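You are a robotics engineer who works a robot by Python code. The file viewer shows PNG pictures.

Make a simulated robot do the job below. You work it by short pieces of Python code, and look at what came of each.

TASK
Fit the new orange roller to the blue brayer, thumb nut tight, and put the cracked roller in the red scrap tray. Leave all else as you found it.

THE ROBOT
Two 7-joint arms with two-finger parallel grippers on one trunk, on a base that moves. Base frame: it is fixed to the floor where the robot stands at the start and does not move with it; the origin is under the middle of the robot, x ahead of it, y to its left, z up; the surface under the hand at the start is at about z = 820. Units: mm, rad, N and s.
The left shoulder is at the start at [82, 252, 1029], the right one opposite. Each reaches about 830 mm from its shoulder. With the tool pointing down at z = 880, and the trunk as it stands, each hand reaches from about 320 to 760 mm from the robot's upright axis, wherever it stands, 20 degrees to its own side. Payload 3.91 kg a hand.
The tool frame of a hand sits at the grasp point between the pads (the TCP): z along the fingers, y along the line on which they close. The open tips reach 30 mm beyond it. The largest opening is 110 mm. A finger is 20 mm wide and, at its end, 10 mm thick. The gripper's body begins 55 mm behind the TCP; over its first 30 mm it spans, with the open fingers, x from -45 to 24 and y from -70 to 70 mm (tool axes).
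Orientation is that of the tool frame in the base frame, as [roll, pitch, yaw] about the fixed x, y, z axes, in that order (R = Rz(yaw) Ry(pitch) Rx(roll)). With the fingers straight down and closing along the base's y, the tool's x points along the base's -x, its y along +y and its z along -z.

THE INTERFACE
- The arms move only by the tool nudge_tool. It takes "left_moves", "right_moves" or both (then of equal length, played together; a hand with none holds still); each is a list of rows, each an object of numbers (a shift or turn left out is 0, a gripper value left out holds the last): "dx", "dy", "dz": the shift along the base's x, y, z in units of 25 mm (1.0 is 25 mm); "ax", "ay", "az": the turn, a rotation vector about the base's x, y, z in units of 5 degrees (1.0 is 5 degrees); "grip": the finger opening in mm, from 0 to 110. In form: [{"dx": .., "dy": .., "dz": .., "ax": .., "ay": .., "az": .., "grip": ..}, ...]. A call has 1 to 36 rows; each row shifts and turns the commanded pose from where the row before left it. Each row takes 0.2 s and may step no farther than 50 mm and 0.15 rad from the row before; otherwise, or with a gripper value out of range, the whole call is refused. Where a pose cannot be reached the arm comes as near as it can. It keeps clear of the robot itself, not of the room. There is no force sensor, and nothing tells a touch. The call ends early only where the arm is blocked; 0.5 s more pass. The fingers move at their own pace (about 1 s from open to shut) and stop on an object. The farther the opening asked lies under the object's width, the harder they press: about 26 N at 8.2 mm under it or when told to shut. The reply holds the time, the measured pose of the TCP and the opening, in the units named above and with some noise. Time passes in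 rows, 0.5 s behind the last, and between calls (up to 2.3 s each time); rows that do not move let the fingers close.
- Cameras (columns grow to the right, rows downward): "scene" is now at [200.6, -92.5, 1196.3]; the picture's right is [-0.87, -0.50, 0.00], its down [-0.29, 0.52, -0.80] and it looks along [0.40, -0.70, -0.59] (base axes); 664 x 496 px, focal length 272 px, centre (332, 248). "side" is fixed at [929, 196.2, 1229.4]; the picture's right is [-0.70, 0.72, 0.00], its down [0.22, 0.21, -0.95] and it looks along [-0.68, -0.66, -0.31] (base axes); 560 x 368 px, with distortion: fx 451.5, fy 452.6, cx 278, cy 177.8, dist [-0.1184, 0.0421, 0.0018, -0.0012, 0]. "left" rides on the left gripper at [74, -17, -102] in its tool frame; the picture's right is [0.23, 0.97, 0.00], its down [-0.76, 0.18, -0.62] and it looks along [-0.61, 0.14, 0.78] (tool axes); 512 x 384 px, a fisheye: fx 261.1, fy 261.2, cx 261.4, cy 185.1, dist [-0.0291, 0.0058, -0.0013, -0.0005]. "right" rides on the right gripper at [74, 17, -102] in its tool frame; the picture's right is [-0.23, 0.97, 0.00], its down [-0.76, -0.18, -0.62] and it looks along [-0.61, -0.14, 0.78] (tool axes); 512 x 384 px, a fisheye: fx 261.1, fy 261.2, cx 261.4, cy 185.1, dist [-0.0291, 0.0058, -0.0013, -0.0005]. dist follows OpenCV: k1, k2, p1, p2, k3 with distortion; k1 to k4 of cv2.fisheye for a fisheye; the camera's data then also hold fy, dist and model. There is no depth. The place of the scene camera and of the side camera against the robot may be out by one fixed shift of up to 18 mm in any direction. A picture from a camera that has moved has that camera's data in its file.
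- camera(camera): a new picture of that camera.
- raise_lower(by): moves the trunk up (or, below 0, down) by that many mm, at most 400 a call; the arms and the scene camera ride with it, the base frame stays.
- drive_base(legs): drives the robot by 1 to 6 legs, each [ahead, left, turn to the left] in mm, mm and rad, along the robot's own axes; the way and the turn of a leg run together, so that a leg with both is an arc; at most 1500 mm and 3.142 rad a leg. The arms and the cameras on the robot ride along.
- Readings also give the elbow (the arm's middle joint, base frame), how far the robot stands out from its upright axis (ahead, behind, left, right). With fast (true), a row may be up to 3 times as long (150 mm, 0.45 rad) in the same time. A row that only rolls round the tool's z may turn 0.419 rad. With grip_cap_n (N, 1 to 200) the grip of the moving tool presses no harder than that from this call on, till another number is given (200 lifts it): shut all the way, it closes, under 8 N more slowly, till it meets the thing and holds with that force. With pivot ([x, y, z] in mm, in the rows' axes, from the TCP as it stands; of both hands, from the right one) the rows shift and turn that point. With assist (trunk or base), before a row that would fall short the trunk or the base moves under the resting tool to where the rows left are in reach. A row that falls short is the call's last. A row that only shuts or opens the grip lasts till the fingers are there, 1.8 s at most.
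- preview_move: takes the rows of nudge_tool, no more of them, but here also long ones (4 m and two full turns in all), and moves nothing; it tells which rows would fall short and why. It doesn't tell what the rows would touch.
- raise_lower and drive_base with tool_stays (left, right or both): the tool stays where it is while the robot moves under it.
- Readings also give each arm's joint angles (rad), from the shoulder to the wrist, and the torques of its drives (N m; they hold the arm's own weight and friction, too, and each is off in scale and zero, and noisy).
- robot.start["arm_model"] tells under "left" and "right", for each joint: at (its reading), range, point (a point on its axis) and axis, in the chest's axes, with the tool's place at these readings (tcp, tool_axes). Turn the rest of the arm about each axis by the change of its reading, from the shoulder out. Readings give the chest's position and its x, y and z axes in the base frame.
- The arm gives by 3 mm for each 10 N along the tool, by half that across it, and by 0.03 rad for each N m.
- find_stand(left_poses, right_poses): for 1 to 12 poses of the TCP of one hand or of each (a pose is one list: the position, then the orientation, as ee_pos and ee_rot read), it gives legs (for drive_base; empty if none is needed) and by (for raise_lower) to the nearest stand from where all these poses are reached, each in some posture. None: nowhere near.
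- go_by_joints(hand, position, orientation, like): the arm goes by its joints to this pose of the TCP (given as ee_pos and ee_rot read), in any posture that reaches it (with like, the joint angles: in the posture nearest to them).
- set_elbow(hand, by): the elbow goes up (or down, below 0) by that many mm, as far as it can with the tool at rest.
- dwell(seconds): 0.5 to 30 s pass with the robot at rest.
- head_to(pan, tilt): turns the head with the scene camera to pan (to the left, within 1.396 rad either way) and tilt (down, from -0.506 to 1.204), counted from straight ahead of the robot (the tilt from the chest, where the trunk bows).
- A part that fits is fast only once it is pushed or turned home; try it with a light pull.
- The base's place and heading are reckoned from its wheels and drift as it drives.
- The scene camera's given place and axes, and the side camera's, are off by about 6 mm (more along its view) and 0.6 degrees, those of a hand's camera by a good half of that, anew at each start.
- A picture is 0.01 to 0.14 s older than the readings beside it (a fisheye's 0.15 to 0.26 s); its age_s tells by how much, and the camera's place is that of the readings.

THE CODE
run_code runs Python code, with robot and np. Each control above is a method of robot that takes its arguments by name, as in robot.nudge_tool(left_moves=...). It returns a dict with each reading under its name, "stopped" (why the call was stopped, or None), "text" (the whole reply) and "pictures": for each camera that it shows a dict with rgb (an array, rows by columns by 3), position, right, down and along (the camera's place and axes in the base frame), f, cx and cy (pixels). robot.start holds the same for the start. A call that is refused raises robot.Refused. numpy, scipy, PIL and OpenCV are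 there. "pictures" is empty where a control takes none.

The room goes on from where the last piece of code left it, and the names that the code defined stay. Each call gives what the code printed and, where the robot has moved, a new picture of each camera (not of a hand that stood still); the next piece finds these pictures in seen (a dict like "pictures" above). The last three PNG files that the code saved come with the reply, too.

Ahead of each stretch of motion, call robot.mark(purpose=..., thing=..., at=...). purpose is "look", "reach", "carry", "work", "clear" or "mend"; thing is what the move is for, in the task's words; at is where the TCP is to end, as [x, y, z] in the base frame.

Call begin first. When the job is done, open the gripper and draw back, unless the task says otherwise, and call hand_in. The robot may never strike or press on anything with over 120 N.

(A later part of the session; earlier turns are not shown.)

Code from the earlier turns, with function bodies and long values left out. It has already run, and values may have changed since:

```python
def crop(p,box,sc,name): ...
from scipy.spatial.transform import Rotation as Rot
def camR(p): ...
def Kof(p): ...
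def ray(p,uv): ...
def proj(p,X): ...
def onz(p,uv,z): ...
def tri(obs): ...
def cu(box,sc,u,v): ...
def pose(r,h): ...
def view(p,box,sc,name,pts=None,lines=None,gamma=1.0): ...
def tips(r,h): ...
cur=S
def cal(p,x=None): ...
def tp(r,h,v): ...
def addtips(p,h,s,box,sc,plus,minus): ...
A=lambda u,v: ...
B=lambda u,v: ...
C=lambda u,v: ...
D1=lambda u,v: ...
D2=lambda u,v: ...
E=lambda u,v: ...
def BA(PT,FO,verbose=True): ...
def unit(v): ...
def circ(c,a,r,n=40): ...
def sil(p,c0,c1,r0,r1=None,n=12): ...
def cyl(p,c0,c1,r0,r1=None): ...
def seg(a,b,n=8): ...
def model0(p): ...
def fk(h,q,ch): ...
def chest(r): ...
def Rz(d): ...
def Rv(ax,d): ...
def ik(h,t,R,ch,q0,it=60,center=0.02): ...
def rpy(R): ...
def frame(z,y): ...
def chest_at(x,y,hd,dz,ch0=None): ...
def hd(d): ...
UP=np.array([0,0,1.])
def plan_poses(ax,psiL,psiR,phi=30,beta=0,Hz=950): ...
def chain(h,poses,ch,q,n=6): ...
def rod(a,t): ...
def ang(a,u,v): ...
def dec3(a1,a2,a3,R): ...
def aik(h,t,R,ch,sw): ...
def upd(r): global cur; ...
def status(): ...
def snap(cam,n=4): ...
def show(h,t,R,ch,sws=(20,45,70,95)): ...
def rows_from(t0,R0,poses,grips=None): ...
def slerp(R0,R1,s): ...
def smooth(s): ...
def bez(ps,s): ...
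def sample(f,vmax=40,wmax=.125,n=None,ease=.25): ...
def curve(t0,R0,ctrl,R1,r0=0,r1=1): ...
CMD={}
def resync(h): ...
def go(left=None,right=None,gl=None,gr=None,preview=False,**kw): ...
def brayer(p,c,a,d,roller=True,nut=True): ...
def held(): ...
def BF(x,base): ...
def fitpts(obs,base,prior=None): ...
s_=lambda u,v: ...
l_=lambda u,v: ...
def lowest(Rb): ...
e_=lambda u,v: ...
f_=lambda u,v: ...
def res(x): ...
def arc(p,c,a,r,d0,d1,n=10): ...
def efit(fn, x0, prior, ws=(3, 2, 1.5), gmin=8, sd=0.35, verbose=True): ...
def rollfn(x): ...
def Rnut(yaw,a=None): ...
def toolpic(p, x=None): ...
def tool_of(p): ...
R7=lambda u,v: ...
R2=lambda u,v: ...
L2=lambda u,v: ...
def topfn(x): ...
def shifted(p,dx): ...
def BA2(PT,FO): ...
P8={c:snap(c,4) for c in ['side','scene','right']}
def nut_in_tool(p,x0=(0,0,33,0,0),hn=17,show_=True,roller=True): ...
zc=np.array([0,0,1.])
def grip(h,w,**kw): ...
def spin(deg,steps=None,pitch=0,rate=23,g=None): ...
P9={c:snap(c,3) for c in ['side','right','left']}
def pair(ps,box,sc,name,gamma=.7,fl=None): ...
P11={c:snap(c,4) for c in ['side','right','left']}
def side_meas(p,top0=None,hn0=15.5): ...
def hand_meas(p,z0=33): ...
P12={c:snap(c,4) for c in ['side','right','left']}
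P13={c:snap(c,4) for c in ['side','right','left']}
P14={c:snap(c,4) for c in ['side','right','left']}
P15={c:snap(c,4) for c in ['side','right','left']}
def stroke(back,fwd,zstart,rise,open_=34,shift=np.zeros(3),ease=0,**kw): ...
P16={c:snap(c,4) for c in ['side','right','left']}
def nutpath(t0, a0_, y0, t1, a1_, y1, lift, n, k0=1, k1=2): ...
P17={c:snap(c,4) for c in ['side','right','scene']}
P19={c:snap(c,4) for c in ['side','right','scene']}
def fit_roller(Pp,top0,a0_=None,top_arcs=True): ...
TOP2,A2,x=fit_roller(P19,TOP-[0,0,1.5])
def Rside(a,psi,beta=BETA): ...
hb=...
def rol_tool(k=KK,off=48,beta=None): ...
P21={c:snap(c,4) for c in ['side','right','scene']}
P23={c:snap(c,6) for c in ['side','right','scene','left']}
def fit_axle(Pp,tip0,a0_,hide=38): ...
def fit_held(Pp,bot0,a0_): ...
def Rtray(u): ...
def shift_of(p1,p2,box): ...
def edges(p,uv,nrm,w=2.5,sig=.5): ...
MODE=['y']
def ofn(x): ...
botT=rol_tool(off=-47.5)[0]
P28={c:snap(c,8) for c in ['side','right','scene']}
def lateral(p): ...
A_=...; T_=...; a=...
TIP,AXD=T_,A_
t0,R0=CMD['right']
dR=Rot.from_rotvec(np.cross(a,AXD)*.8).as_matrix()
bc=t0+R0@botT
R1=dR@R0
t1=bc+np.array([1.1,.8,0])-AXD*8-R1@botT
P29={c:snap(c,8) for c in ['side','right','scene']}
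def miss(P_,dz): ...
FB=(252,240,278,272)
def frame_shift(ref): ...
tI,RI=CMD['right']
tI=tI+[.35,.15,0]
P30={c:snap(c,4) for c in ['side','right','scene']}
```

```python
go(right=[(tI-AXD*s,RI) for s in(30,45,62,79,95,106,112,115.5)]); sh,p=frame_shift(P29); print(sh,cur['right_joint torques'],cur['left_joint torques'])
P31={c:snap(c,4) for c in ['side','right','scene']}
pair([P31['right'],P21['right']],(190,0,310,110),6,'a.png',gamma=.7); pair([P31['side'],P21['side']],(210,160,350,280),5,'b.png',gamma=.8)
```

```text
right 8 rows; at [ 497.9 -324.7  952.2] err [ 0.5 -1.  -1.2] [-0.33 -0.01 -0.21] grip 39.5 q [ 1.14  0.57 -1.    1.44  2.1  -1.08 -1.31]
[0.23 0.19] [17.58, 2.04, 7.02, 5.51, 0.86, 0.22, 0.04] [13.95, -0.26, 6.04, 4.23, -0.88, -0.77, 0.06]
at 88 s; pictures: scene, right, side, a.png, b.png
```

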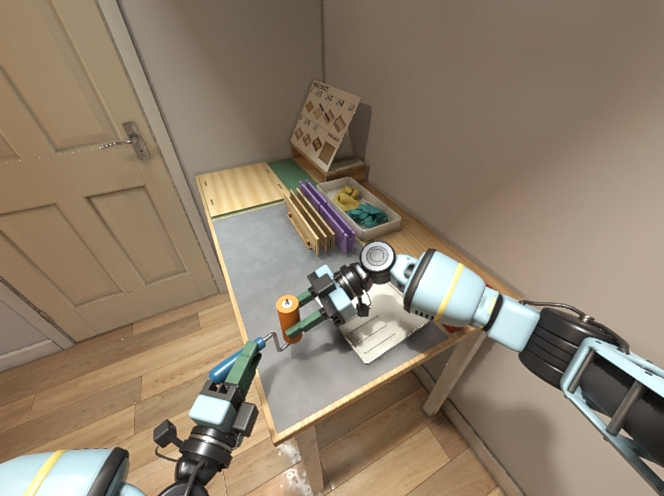

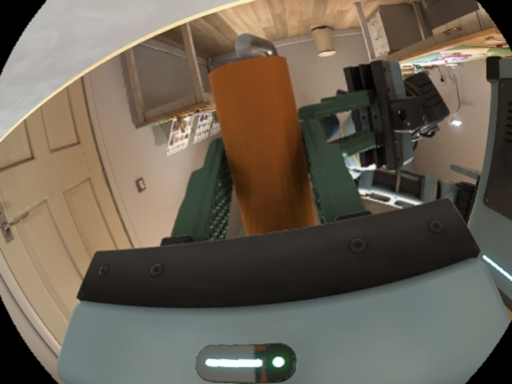

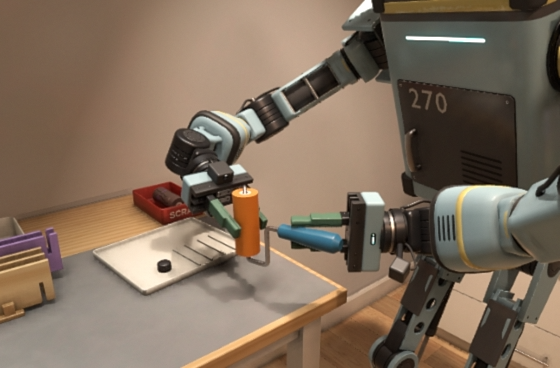

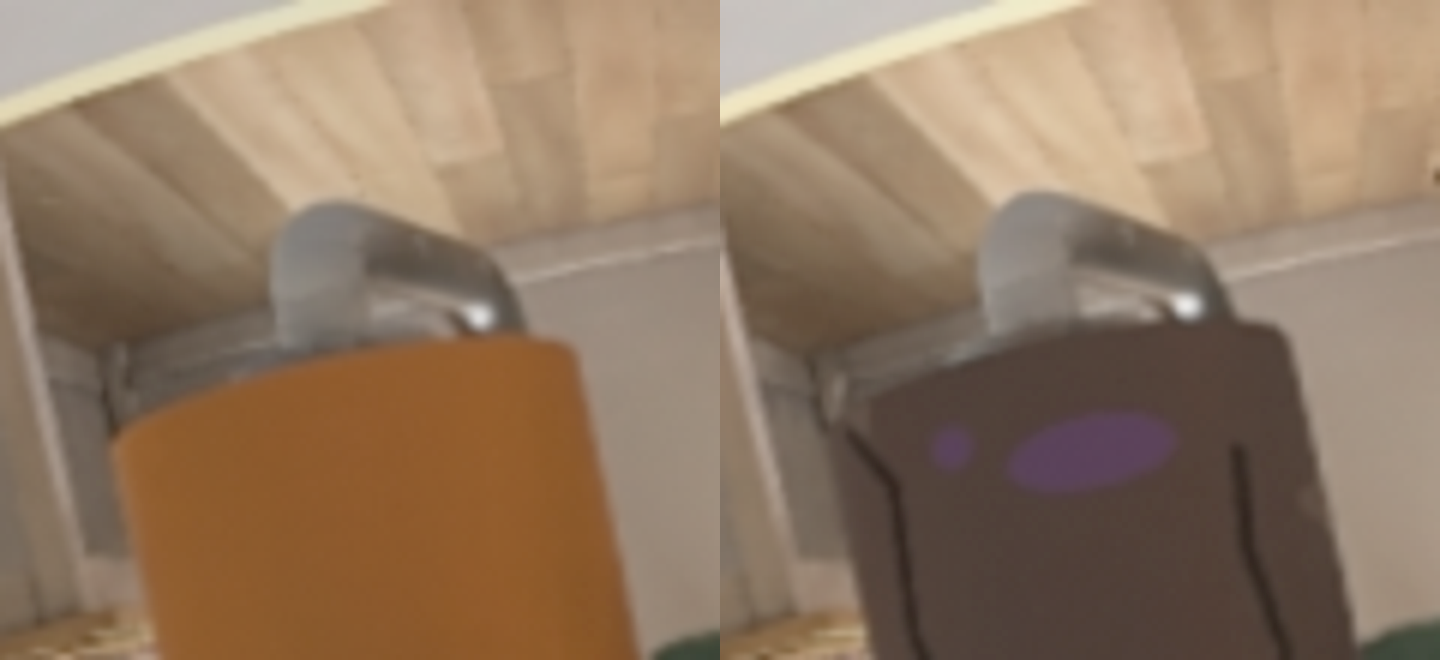

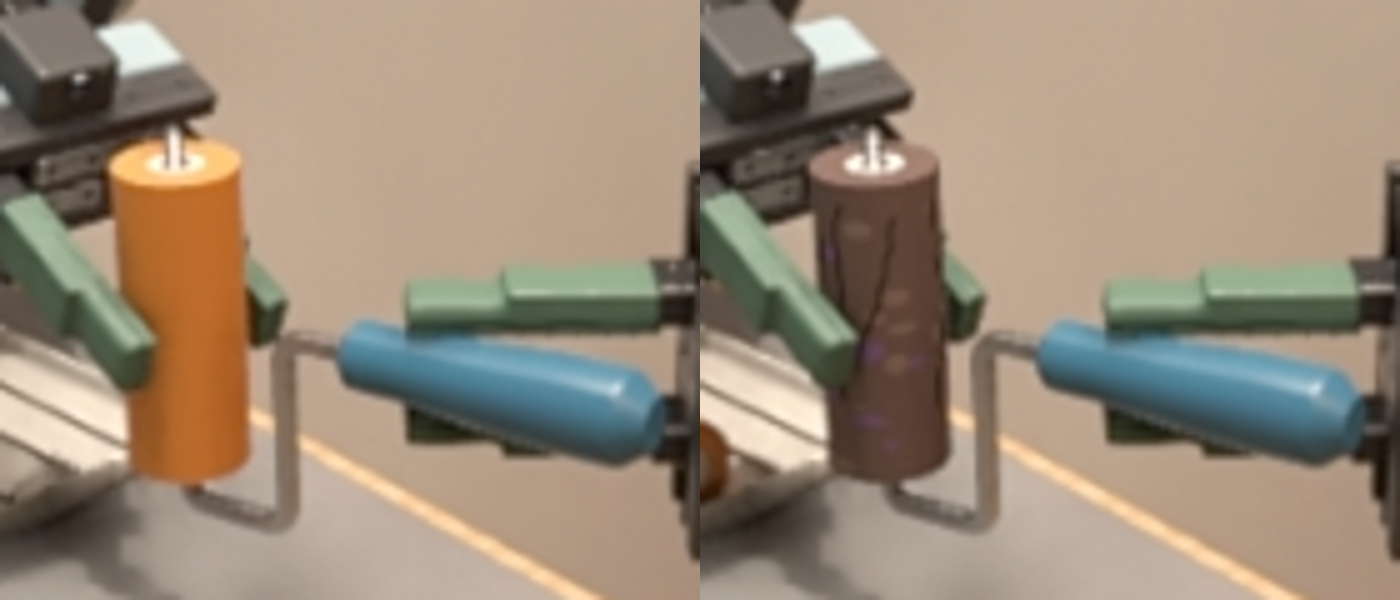

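```python
t0,R0=CMD['right']
robot.mark(purpose='clear',thing='new orange roller',at=(t0-R0[:,2]*50).tolist())
grip('right',54)
YP=135; NP=np.array([559.1,-470.4,857.3]); Rp=Rnut(YP,UP)
f=curve(t0,R0,[t0-R0[:,2]*90,t0-R0[:,2]*150+[20,0,0],NP+[0,0,110],NP],Rp,.1,.85)
ps=sample(f,vmax=28,wmax=.135)
rl=seg(TOP2+[0,0,12],TOP2-100*A2,12)
for t,R in ps: print(t.round(0),'hand-roller',np.linalg.norm((hb@R.T+t)[:,None]-rl,axis=2).min().round(0),'low',(hb@R.T+t)[:,2].min().round(0))
go(right=ps,preview=True)
robot.mark(purpose='reach',thing='thumb nut',at=NP.tolist())
go(right=ps,gr=[None]*5+[40]*(len(ps)-5)); print(cur['right_joint torques'])
P32={c:snap(c,5) for c in ['side','right','scene']}
q=toolpic(P32['right']); pair([q,toolpic(P19['right'])],(210,90,330,200),6,'c.png',fl=lambda q:cyl(q,zc*19,zc*33,12),gamma=.6)
pair([P32['side'],P19['side']],(140,235,190,285),10,'a.png')
```

```text
right grip 54.5 [498.1, -324.7, 952.3]
[ 496. -337.  958.] hand-roller 41.0 low 896.0
[ 494. -361.  968.] hand-roller 45.0 low 908.0
[ 494. -379.  974.] hand-roller 55.0 low 925.0
[ 496. -396.  979.] hand-roller 66.0 low 942.0
[ 499. -411.  982.] hand-roller 77.0 low 951.0
[ 504. -424.  983.] hand-roller 88.0 low 949.0
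[ 510. -436.  982.] hand-roller 99.0 low 946.0
[ 517. -445.  978.] hand-roller 108.0 low 941.0
[ 524. -453.  971.] hand-roller 117.0 low 934.0
[ 532. -459.  961.] hand-roller 119.0 low 925.0
[ 540. -464.  948.] hand-roller 113.0 low 913.0
[ 547. -467.  931.] hand-roller 109.0 low 899.0
[ 553. -469.  911.] hand-roller 105.0 low 881.0
[ 558. -470.  884.] hand-roller 109.0 low 854.0
[ 559. -470.  866.] hand-roller 110.0 low 836.0
[ 559. -470.  857.] hand-roller 110.0 low 827.0
every row is in reach
right 16 rows; at [ 559.4 -470.3  858. ] err [0.3 0.1 0.7] [ 0.02  0.06 -0.15] grip 40.2 q [ 1.51  0.38 -1.43  1.03  1.28 -1.4  -1.98]
[20.58, 0.87, 5.84, 2.59, -0.14, 0.11, -0.01]
at 92 s; pictures: scene, right, side, c.png, a.png
```

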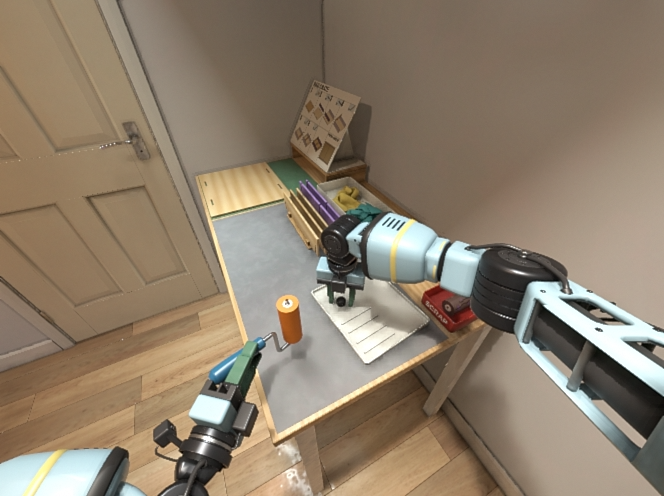

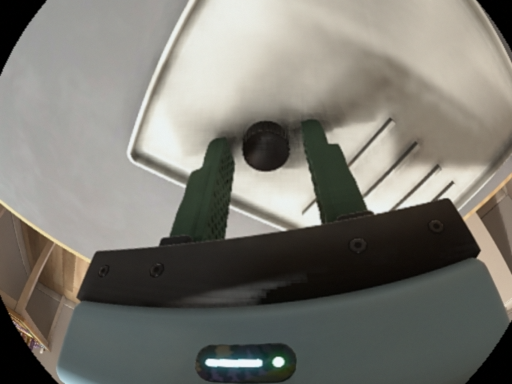

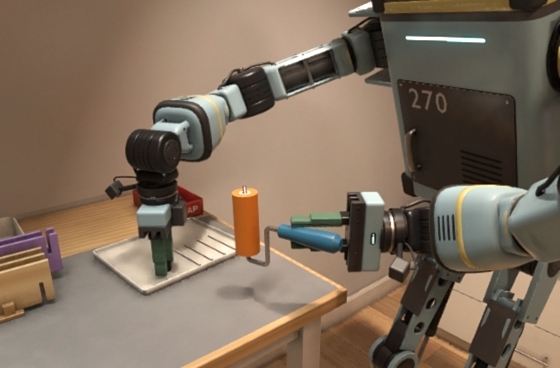

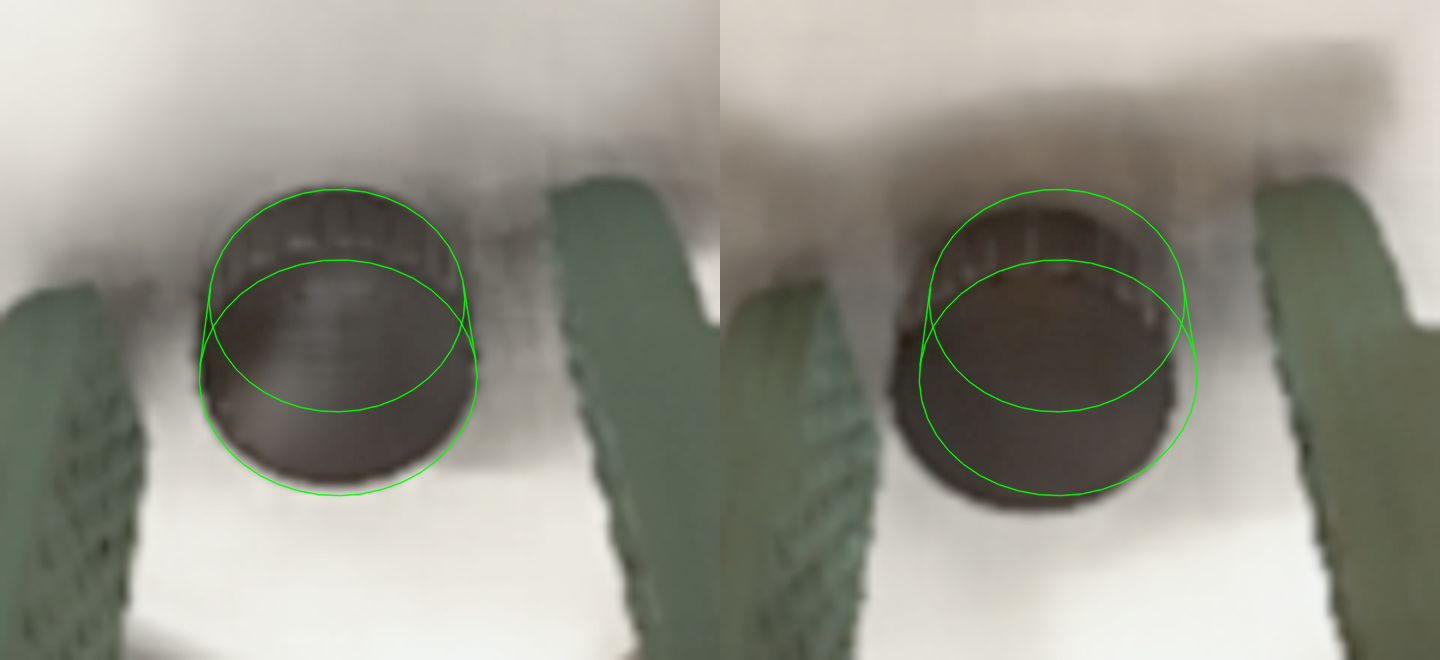

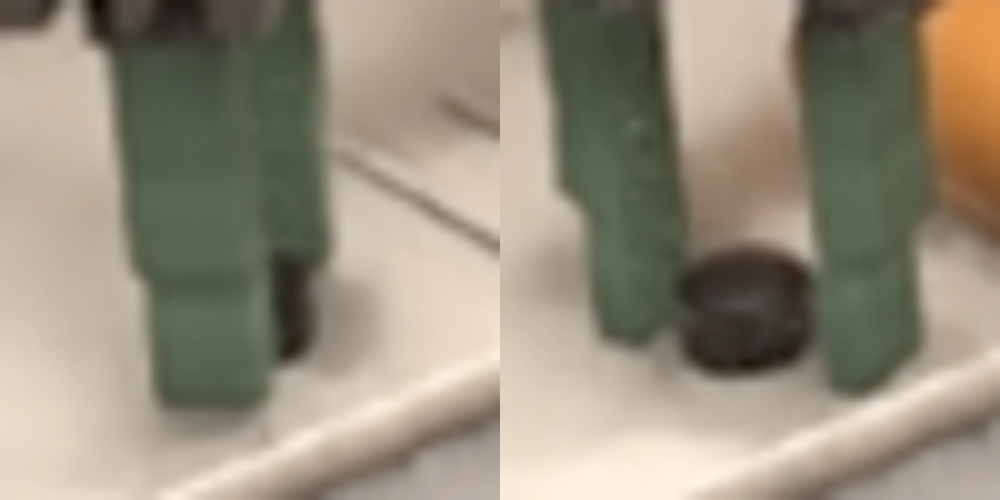

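```python
MODE[0]='y'
def nutfit(p,ztop,full=True):
    q=toolpic(p)
    def fn(x):
        c=np.array([x[0],x[1],ztop]); out=[(q,arc(q,c,-zc,x[2],125 if full else 145,235 if full else 215,14))]
        if full: out+=[(q,arc(q,c+14*zc,-zc,12,-50,50,10))]
        return out
    return efit(fn,[0,-1 if p is P19['right'] else 0,11.6],lambda x:[(x[2]-11.6)/(1 if full else .01)],verbose=False)
print(nutfit(P19['right'],16),nutfit(P32['right'],19.2))
for P_,z in((P8,17.3),(P12,16.5),(P14,17.15),(P17,16.5)): print(nutfit(P_['right'],z,False))
n_=nutfit(P32['right'],19.2)
t0,R0=CMD['right']; t1=t0+R0@[n_[0],n_[1],1.2]
go(right=[(t1,R0),(t1,R0)],gr=[None,0])
P33={c:snap(c,5) for c in ['side','right','scene']}
print(nutfit(P33['right'],18.2,False))
TOP3,A3,x=fit_roller(P33,TOP2,A2); print(TOP3,A3,x[5:])
q=toolpic(P33['right']); pair([q,toolpic(P14['right'])],(210,90,330,200),6,'c.png',fl=lambda q:cyl(q,zc*18,zc*32,12),gamma=.6)
p=cal(P33['side']); view(p,(215,170,300,280),9,'b.png',lines=cyl(p,TOP3,TOP3-100*A3,19.8)+cyl(p,TOP3,TOP3+12*A3,2.5));
```

```text
[ 0.3   -2.103 11.844] [ 0.355 -0.037 11.849]
[ 0.808  0.136 11.6  ]
[ 0.349 -0.194 11.6  ]
[-0.048 -0.1   11.6  ]
[-0.207 -0.033 11.6  ]
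right 2 rows; at [ 559.3 -470.5  854.4] err [-0.1  0.1 -1.7] [ 0.02  0.06 -0.15] grip 23.7 q [ 1.51  0.37 -1.43  1.02  1.28 -1.4  -1.98]
[-0.555  0.137 11.6  ]
16:-0.20/0.32 16:0.05/0.30 8:0.32/0.45 6:0.15/0.07 6:0.05/0.06 8:0.22/0.12 16:-0.19/0.28 16:0.07/0.23 10:-0.20/0.43 6:0.68/0.12 6:0.49/0.05 8:0.12/0.12
sd [0.194 0.187 0.15  0.003 0.003 0.1   0.115]
[ 499.701 -311.093  997.701] [ 0.023 -0.014  1.   ] [19.835 19.489]
at 93 s; pictures: scene, right, side, c.png, b.png
```

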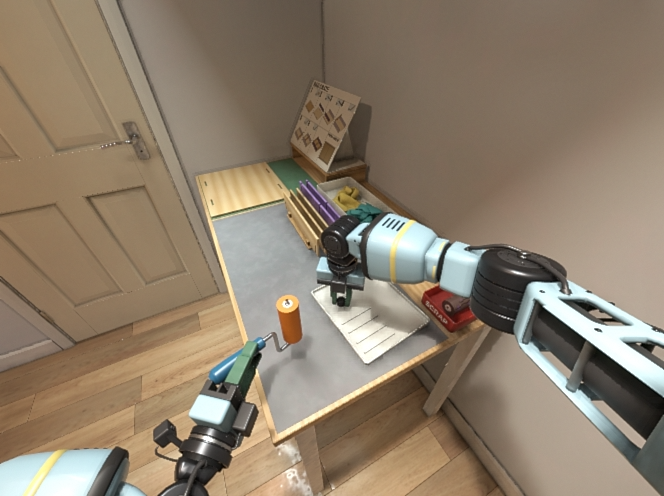

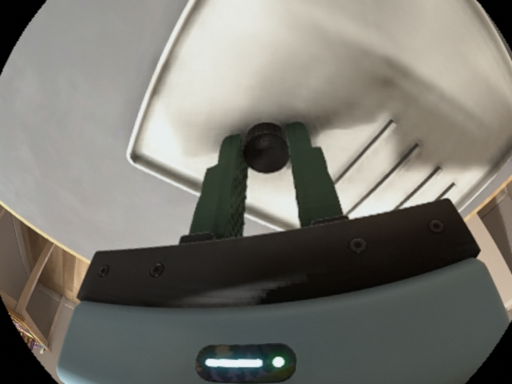

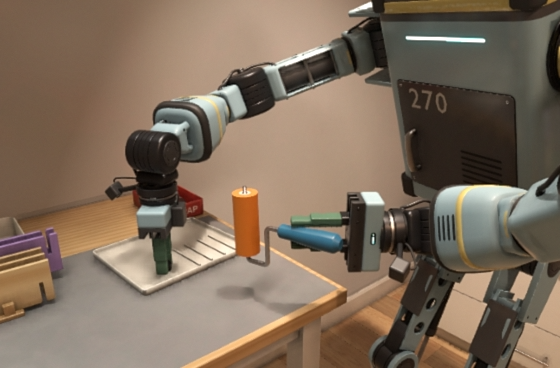

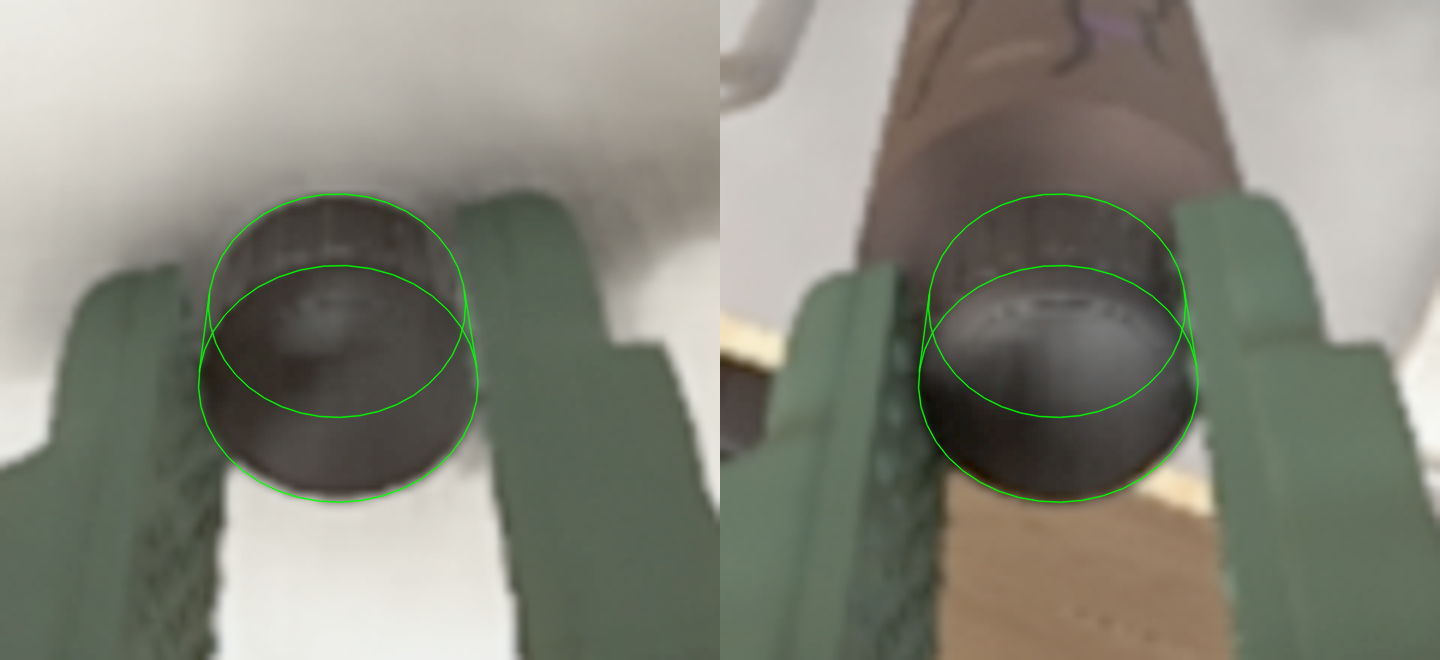

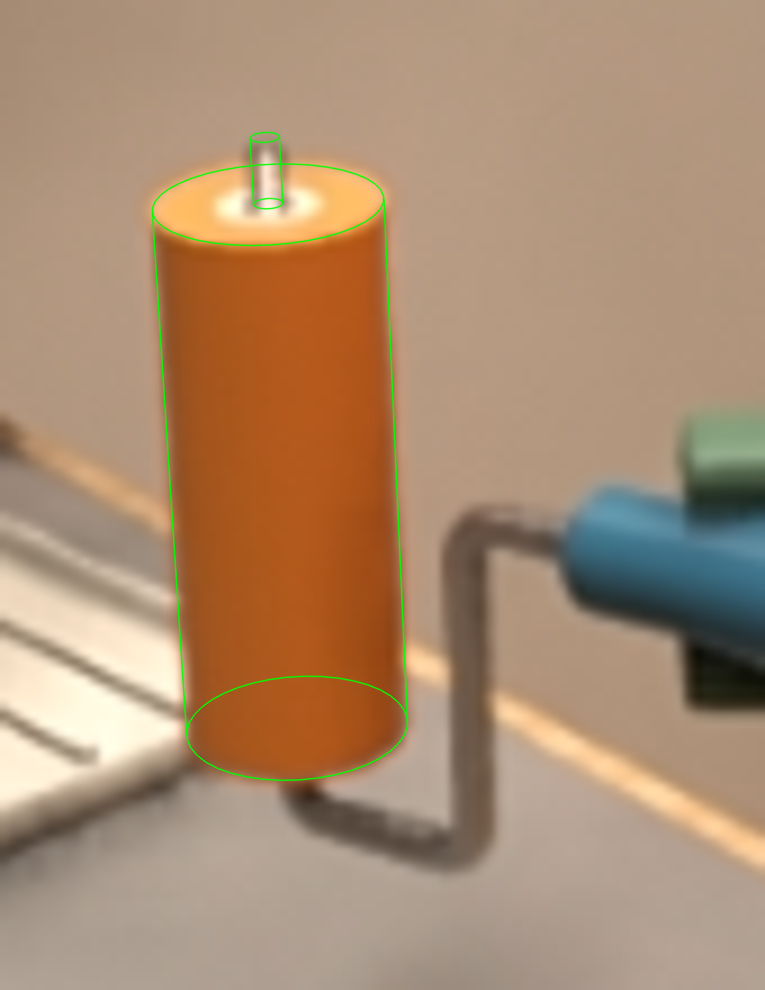

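```python
AN=unit((A3+AXD)/2); Rn_=Rnut(210,AN); tpn=TOP3+AN*48+[.4,.9,0]
t0,R0=CMD['right']
f=curve(t0,R0,[t0+[0,0,120],t0+[0,0,240],tpn+[15,-50,45],tpn+AN*35,tpn],Rn_,.06,.85)
ps=sample(f,vmax=28,wmax=.135)
for t,R in ps: print(t.round(0),'hand-roller',np.linalg.norm((np.r_[hb[:16],[[x,y,32] for x in(-10,10) for y in(-22,0,22)]]@R.T+t)[:,None]-rl,axis=2).min().round(0))
robot.mark(purpose='carry',thing='thumb nut',at=tpn.tolist())
go(right=ps); print(cur['right_joint torques'],cur['left_joint torques'])
P34={c:snap(c,6) for c in ['side','right','scene']}
pair([P34['right'],P16['right']],(190,40,350,200),4,'a.png'); pair([P34['side'],P16['side']],(220,155,270,210),12,'b.png',gamma=.7); pair([P34['scene'],P16['scene']],(260,265,320,330),10,'c.png',gamma=.7)
print(hand_meas(P34['right'],48)[0],nutfit(P34['right'],17.2,False))
```

```text
[ 559. -471.  870.] hand-roller 111.0
[ 559. -470.  898.] hand-roller 109.0
[ 559. -469.  926.] hand-roller 103.0
[ 558. -466.  954.] hand-roller 95.0
[ 556. -461.  981.] hand-roller 90.0
[ 552. -453. 1008.] hand-roller 92.0
[ 548. -440. 1032.] hand-roller 98.0
[ 541. -422. 1053.] hand-roller 95.0
[ 533. -401. 1067.] hand-roller 76.0
[ 525. -378. 1075.] hand-roller 58.0
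[ 517. -357. 1077.] hand-roller 44.0
[ 510. -338. 1074.] hand-roller 34.0
[ 505. -323. 1067.] hand-roller 29.0
[ 502. -312. 1054.] hand-roller 16.0
[ 501. -311. 1046.] hand-roller 10.0
right 15 rows; at [ 501.6 -309.1 1044.7] err [ 0.5  1.7 -1. ] [ 0.22  0.14 -0.04] grip 23.7 q [ 1.78  0.3  -1.39  1.51  1.5  -1.72 -2.74]
[19.41, -0.12, 7.41, 1.61, -0.07, 0.07, 0.08] [14.14, -0.24, 6.44, 4.35, -1.14, -0.8, 0.23]
Traceback (most recent call last):
  File "code57", line 10, in <module>
    pair([P34['right'],P16['right']],(190,40,350,200),4,'a.png'); pair([P34['side'],P16['side']],(220,155,270,210),12,'b.png',gamma=.7); pair([P34['scene'],P16['scene']],(260,265,320,330),10,'c.png',gamma=.7)
                                                                                                                                                            ~~~^^^^^^^^^
KeyError: 'scene'
at 97 s; pictures: scene, right, side, a.png, b.png
```

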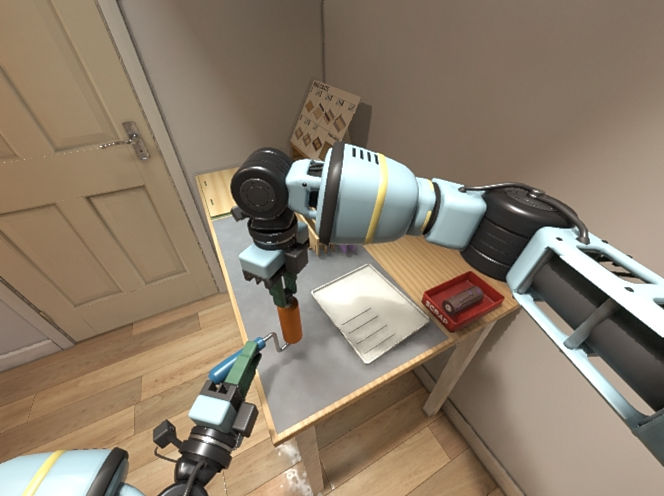

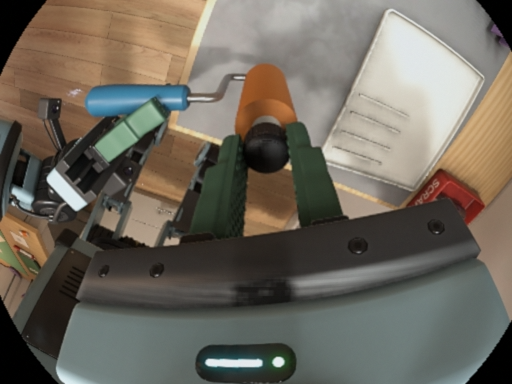

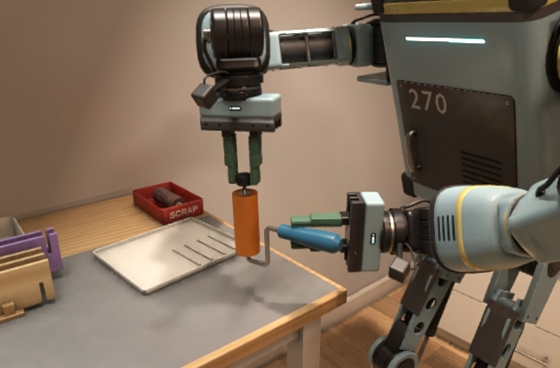

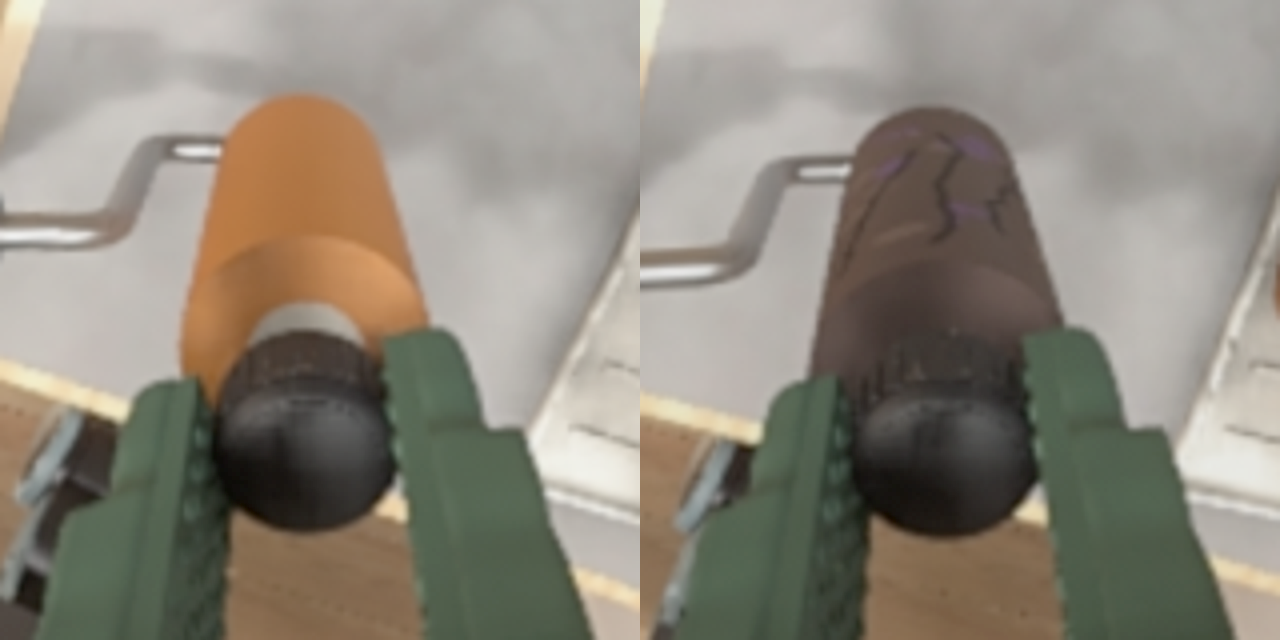

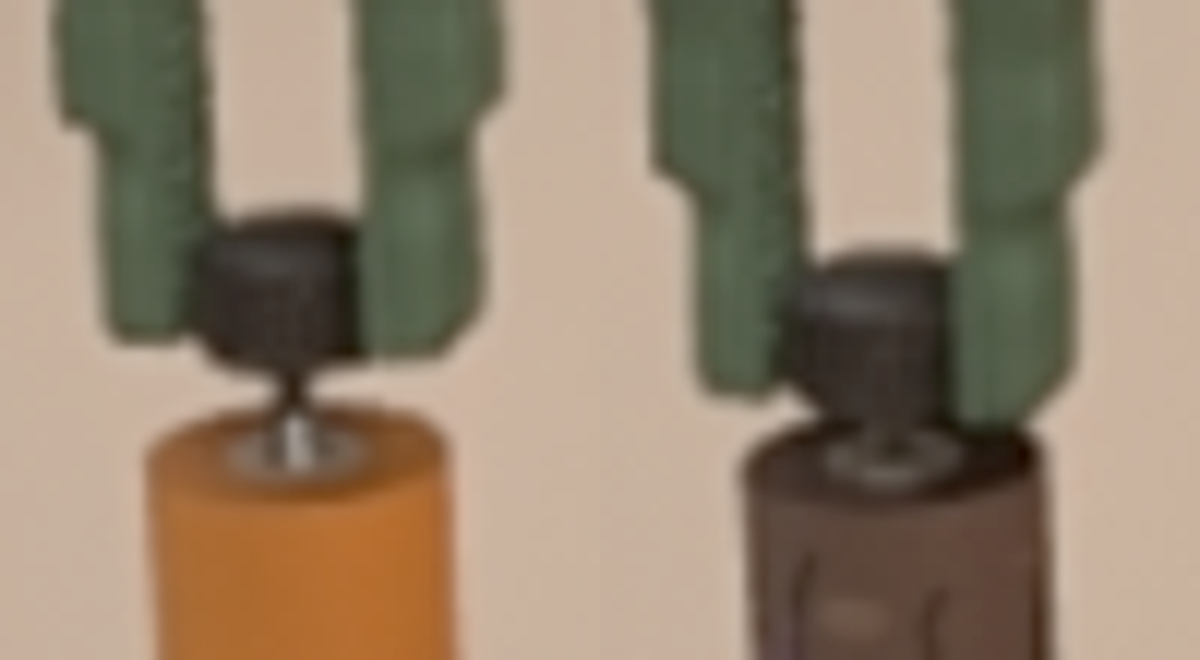

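```python
def hand_meas2(p,z0):
    q=toolpic(p)
    def fn(x):
        a=-unit([x[3],x[4],1]); t=x[:3]
        return [(q,L) for L in sil(q,t-12*a,t-92*a,19.8,n=14)]+[(q,arc(q,t,a,19.8,-45,45,12)),(q,arc(q,t-100*a,a,19.8,-60,60,10))]
    return efit(fn,[0,0,z0,0,0],lambda x:[],gmin=4,verbose=False)
for m in['y','rgb']:
    MODE[0]=m; print(m,hand_meas2(P34['right'],47),hand_meas2(P16['right'],39),nutfit(P34['right'],17.2,False),nutfit(P16['right'],17.0,False))
print(side_meas(P34['side'],TOP3,hn0=30),side_meas(P16['side'],TOP3,hn0=24))
t,R=pose(cur,'right'); print(R.T@(TOP3-t))
p=cal(P34['side']); nb=TOP3+AN*15.5
view(p,(220,155,270,210),16,'b.png',lines=cyl(p,nb,nb+14*AN,12)+cyl(p,TOP3,TOP3-100*A3,19.8),gamma=.7)
p=cal(P34['scene']); view(p,(260,265,320,330),14,'c.png',lines=cyl(p,nb,nb+14*AN,12)+cyl(p,TOP3,TOP3-100*A3,19.8),gamma=.6);
```

```text
y [-0.581  0.329 49.431  0.004 -0.003] [-0.495 -0.305 39.14   0.002 -0.019] [ 0.219  0.222 11.6  ] [-0.532 -0.174 11.6  ]
rgb [-0.642  0.316 49.626  0.004 -0.003] [-0.48  -0.304 39.074  0.002 -0.019] [ 0.219  0.222 11.6  ] [-0.52  -0.174 11.6  ]
[-0.012 -0.734  0.013 19.728 29.598] [ 0.445 -1.006  0.013 19.869 24.499]
[-2.03   1.981 46.994]
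at 97 s; pictures: b.png, c.png
```

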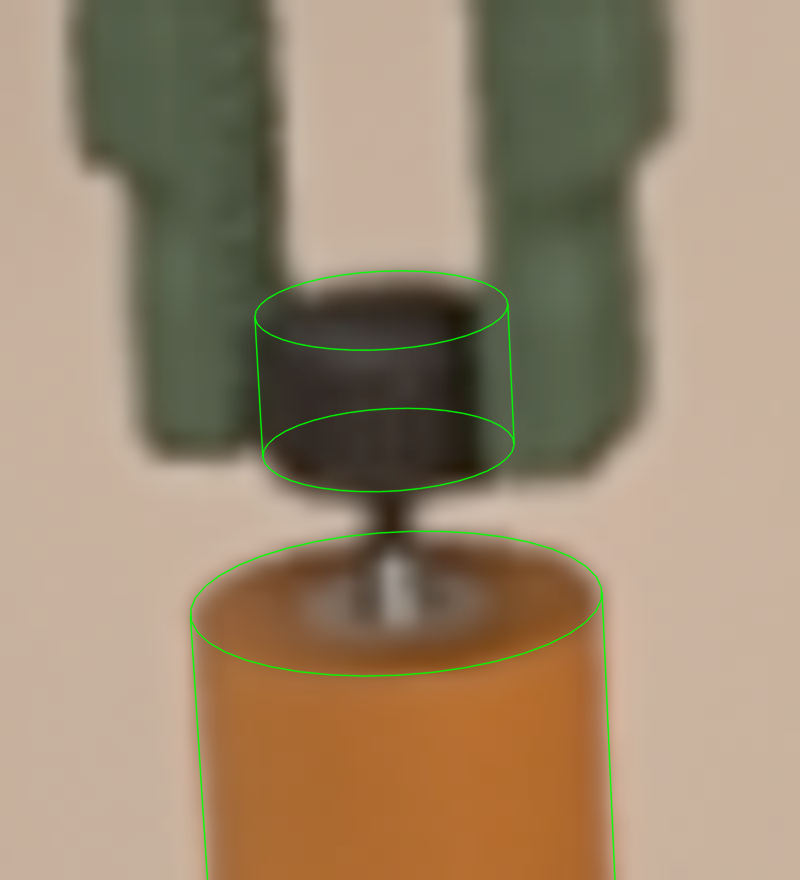

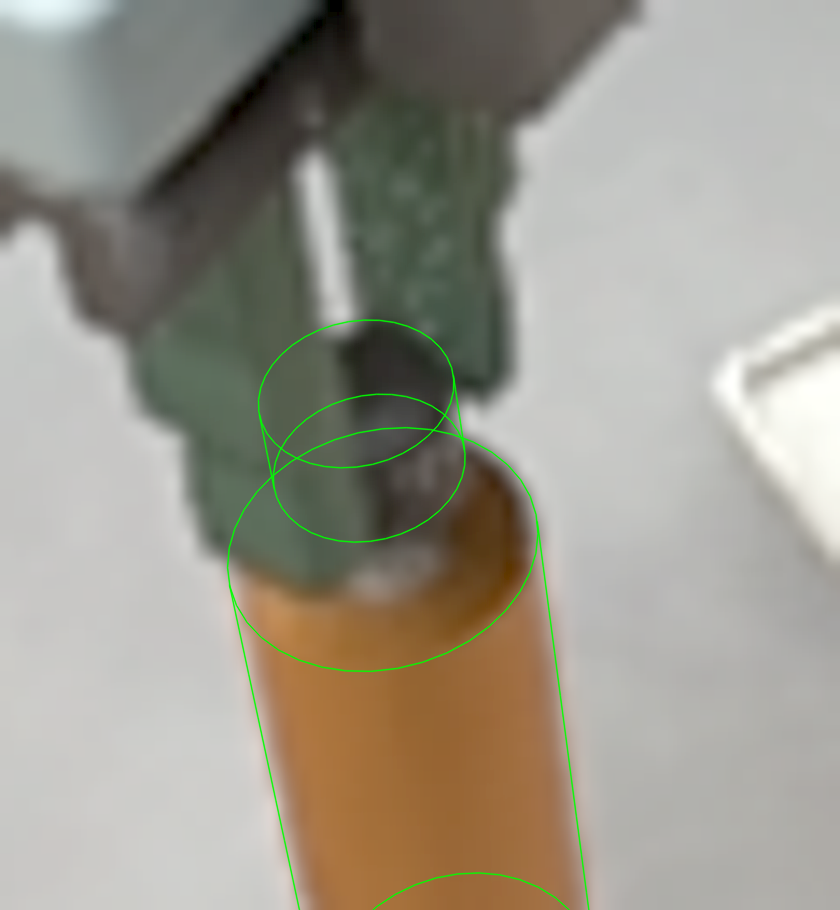

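```python
def rel(P_,gap,zn=17.2):
    q=toolpic(P_['right']); z=zn+gap-1.25
    def fn(x):
        a=-unit([x[2],x[3],1]); t=np.array([x[0],x[1],z])
        return [(q,L) for L in sil(q,t-12*a,t-92*a,x[4],n=14)]+[(q,arc(q,t,a,19.6,-45,45,12)),(q,arc(q,t-100*a,a,x[4],-60,60,10))]
    x=efit(fn,[0,0,0,0,19.7],lambda x:[],gmin=4,verbose=False); n=nutfit(P_['right'],zn,False)
    return x,n,'roller minus nut',x[:2]-n[:2]
MODE[0]='y'
for P_,g in((P9,16.5),(P11,16.9),(P12,17.65),(P13,18.5),(P14,19.47),(P15,19.6),(P16,24.45),(P34,29.6)): print(rel(P_,g))
```

```text
(array([ 0.743,  0.033, -0.   ,  0.   , 19.831]), array([ 0.669, -0.035, 11.6  ]), 'roller minus nut', array([0.074, 0.069]))
(array([ 0.821,  0.293, -0.004, -0.004, 19.782]), array([ 0.707, -0.186, 11.6  ]), 'roller minus nut', array([0.115, 0.479]))
(array([ 0.155,  0.194, -0.004, -0.004, 19.825]), array([-0.161, -0.289, 11.6  ]), 'roller minus nut', array([0.316, 0.483]))
(array([ 0.356,  0.284, -0.008, -0.005, 19.707]), array([ 0.496,  0.017, 11.6  ]), 'roller minus nut', array([-0.14 ,  0.266]))
(array([-0.016,  0.238, -0.004, -0.006, 19.766]), array([-0.084, -0.131, 11.6  ]), 'roller minus nut', array([0.068, 0.369]))
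(array([-0.042,  0.156, -0.004, -0.002, 19.754]), array([-0.082, -0.094, 11.6  ]), 'roller minus nut', array([0.04, 0.25]))
(array([-0.719, -0.379,  0.   , -0.019, 19.877]), array([-0.679, -0.207, 11.6  ]), 'roller minus nut', array([-0.041, -0.173]))
(array([ 0.909,  0.641,  0.001, -0.004, 19.41 ]), array([ 0.219,  0.222, 11.6  ]), 'roller minus nut', array([0.69 , 0.419]))
at 97 s; pictures: none, as the robot has not moved
```

```python
t0,R0=CMD['right']; tN=t0+R0@[.6,.15,0]
robot.mark(purpose='work',thing='thumb nut',at=(tN-AN*11).tolist())
ref={'side':P34['side']}
for steps,g in[((1.5,4,6.5),23.5),((8.5,10.5),20.5)]:
    go(right=[(tN-AN*s,R0) for s in steps]); sh,p=frame_shift(ref); print(sh,side_meas(p,TOP3,hn0=g),cur['right_joint torques'],cur['left_joint torques'])
    if sh is None or sh[1]>.6: break
P35={c:snap(c,6) for c in ['side','right','scene']}
pair([P35['right'],P14['right']],(190,40,350,200),4,'a.png'); pair([P35['side'],P14['side']],(220,155,270,210),12,'b.png',gamma=.7)
```

```text
right 3 rows; at [ 501.  -310.9 1037.9] err [-0.6 -0.4 -1.3] [ 0.22  0.14 -0.09] grip 23.7 q [ 1.78  0.3  -1.39  1.52  1.5  -1.72 -2.74]
[0.03 0.01] [-0.113 -0.968  0.013 19.736 24.088] [19.5, 0.17, 7.52, 1.99, -0.12, 0.06, 0.02] [13.54, -0.76, 6.84, 3.91, -1.07, -0.84, 0.21]
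right 2 rows; at [ 502.6 -310.  1035.1] err [ 1.1  0.5 -0.1] [ 0.21  0.26 -0.15] grip 23.7 q [ 1.77  0.3  -1.4   1.51  1.49 -1.71 -2.74]
[0.14 0.32] [-0.091 -1.388  0.014 19.75  20.493] [18.98, -0.6, 7.27, 1.9, -0.04, 0.16, 0.06] [14.26, -0.88, 6.96, 5.21, -1.4, -0.78, 0.04]
at 98 s; pictures: scene, right, side, a.png, b.png
```

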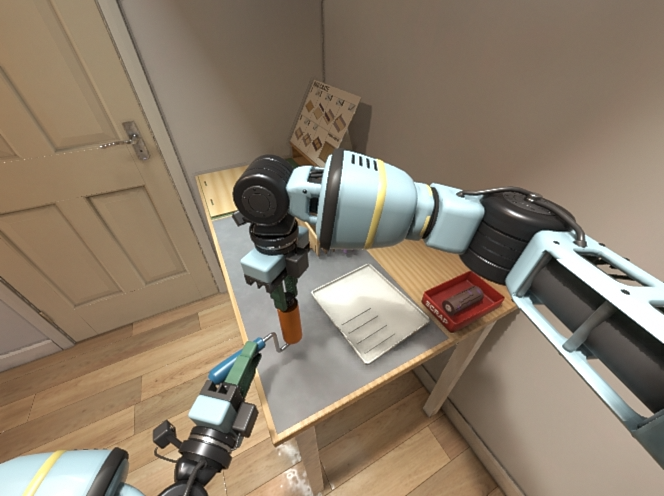

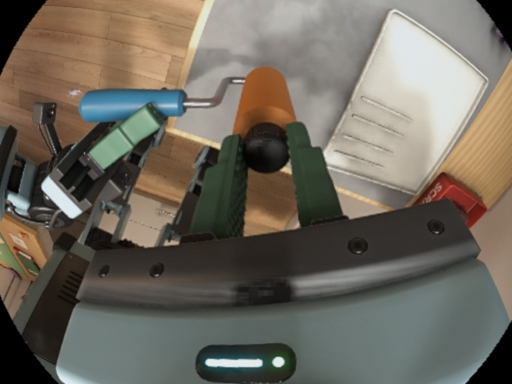

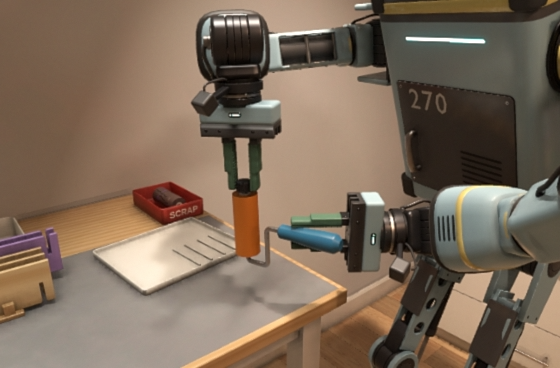

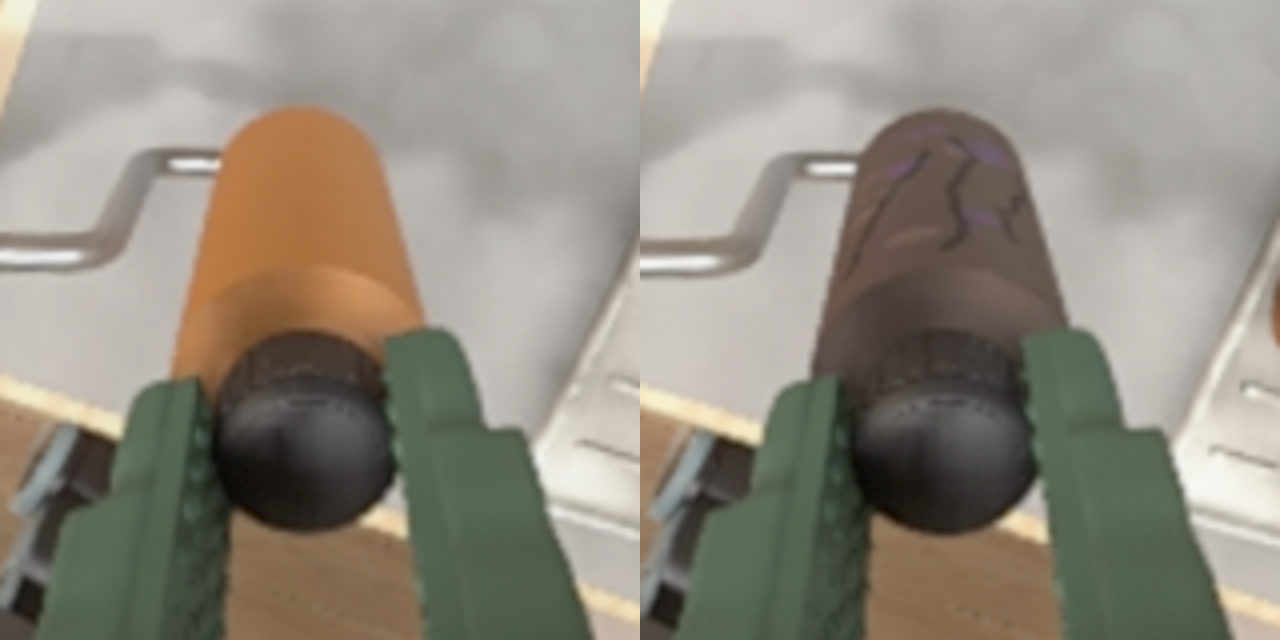

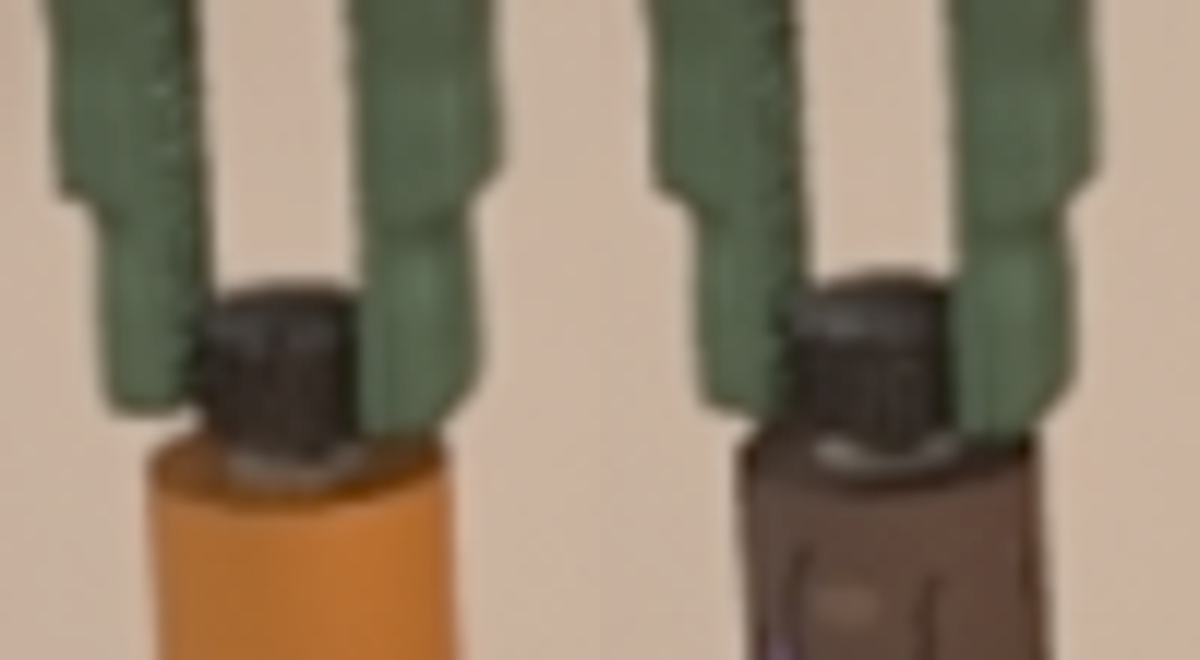

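```python
go(right=spin(-315,pitch=1.9,rate=20)); print(cur['right_joint torques'],cur['left_joint torques'])
P36={c:snap(c,6) for c in ['side','right']}
print(shift_of(P34['side'],P36['side'],FB),side_meas(P36['side'],TOP3,hn0=19.6),hand_meas2(P36['right'],37),hand_meas2(P35['right'],38),nutfit(P36['right'],17.2,False))
pair([P36['right'],P9['right']],(190,40,350,200),4,'a.png'); pair([P36['side'],P9['side']],(210,155,350,280),5,'b.png',gamma=.7)
```

```text
right 17 rows; at [ 501.8 -310.7 1033.5] err [ 0.3 -0.3 -0. ] [ 0.2   0.28 -0.27] grip 23.7 q [ 1.67  0.28 -1.26  1.51  1.39 -1.81  2.74]
[18.67, 0.38, 6.75, 2.7, -0.09, 0.15, 0.02] [15.25, -0.61, 7.4, 5.25, -1.5, -1.1, 0.13]
[0.28 0.76] [ 0.189 -2.703  0.02  19.779 20.055] [-0.964 -0.169 38.069  0.007  0.001] [-1.265 -0.189 39.378  0.003 -0.001] [ 0.227  0.199 11.6  ]
at 102 s; pictures: scene, right, side, a.png, b.png
```

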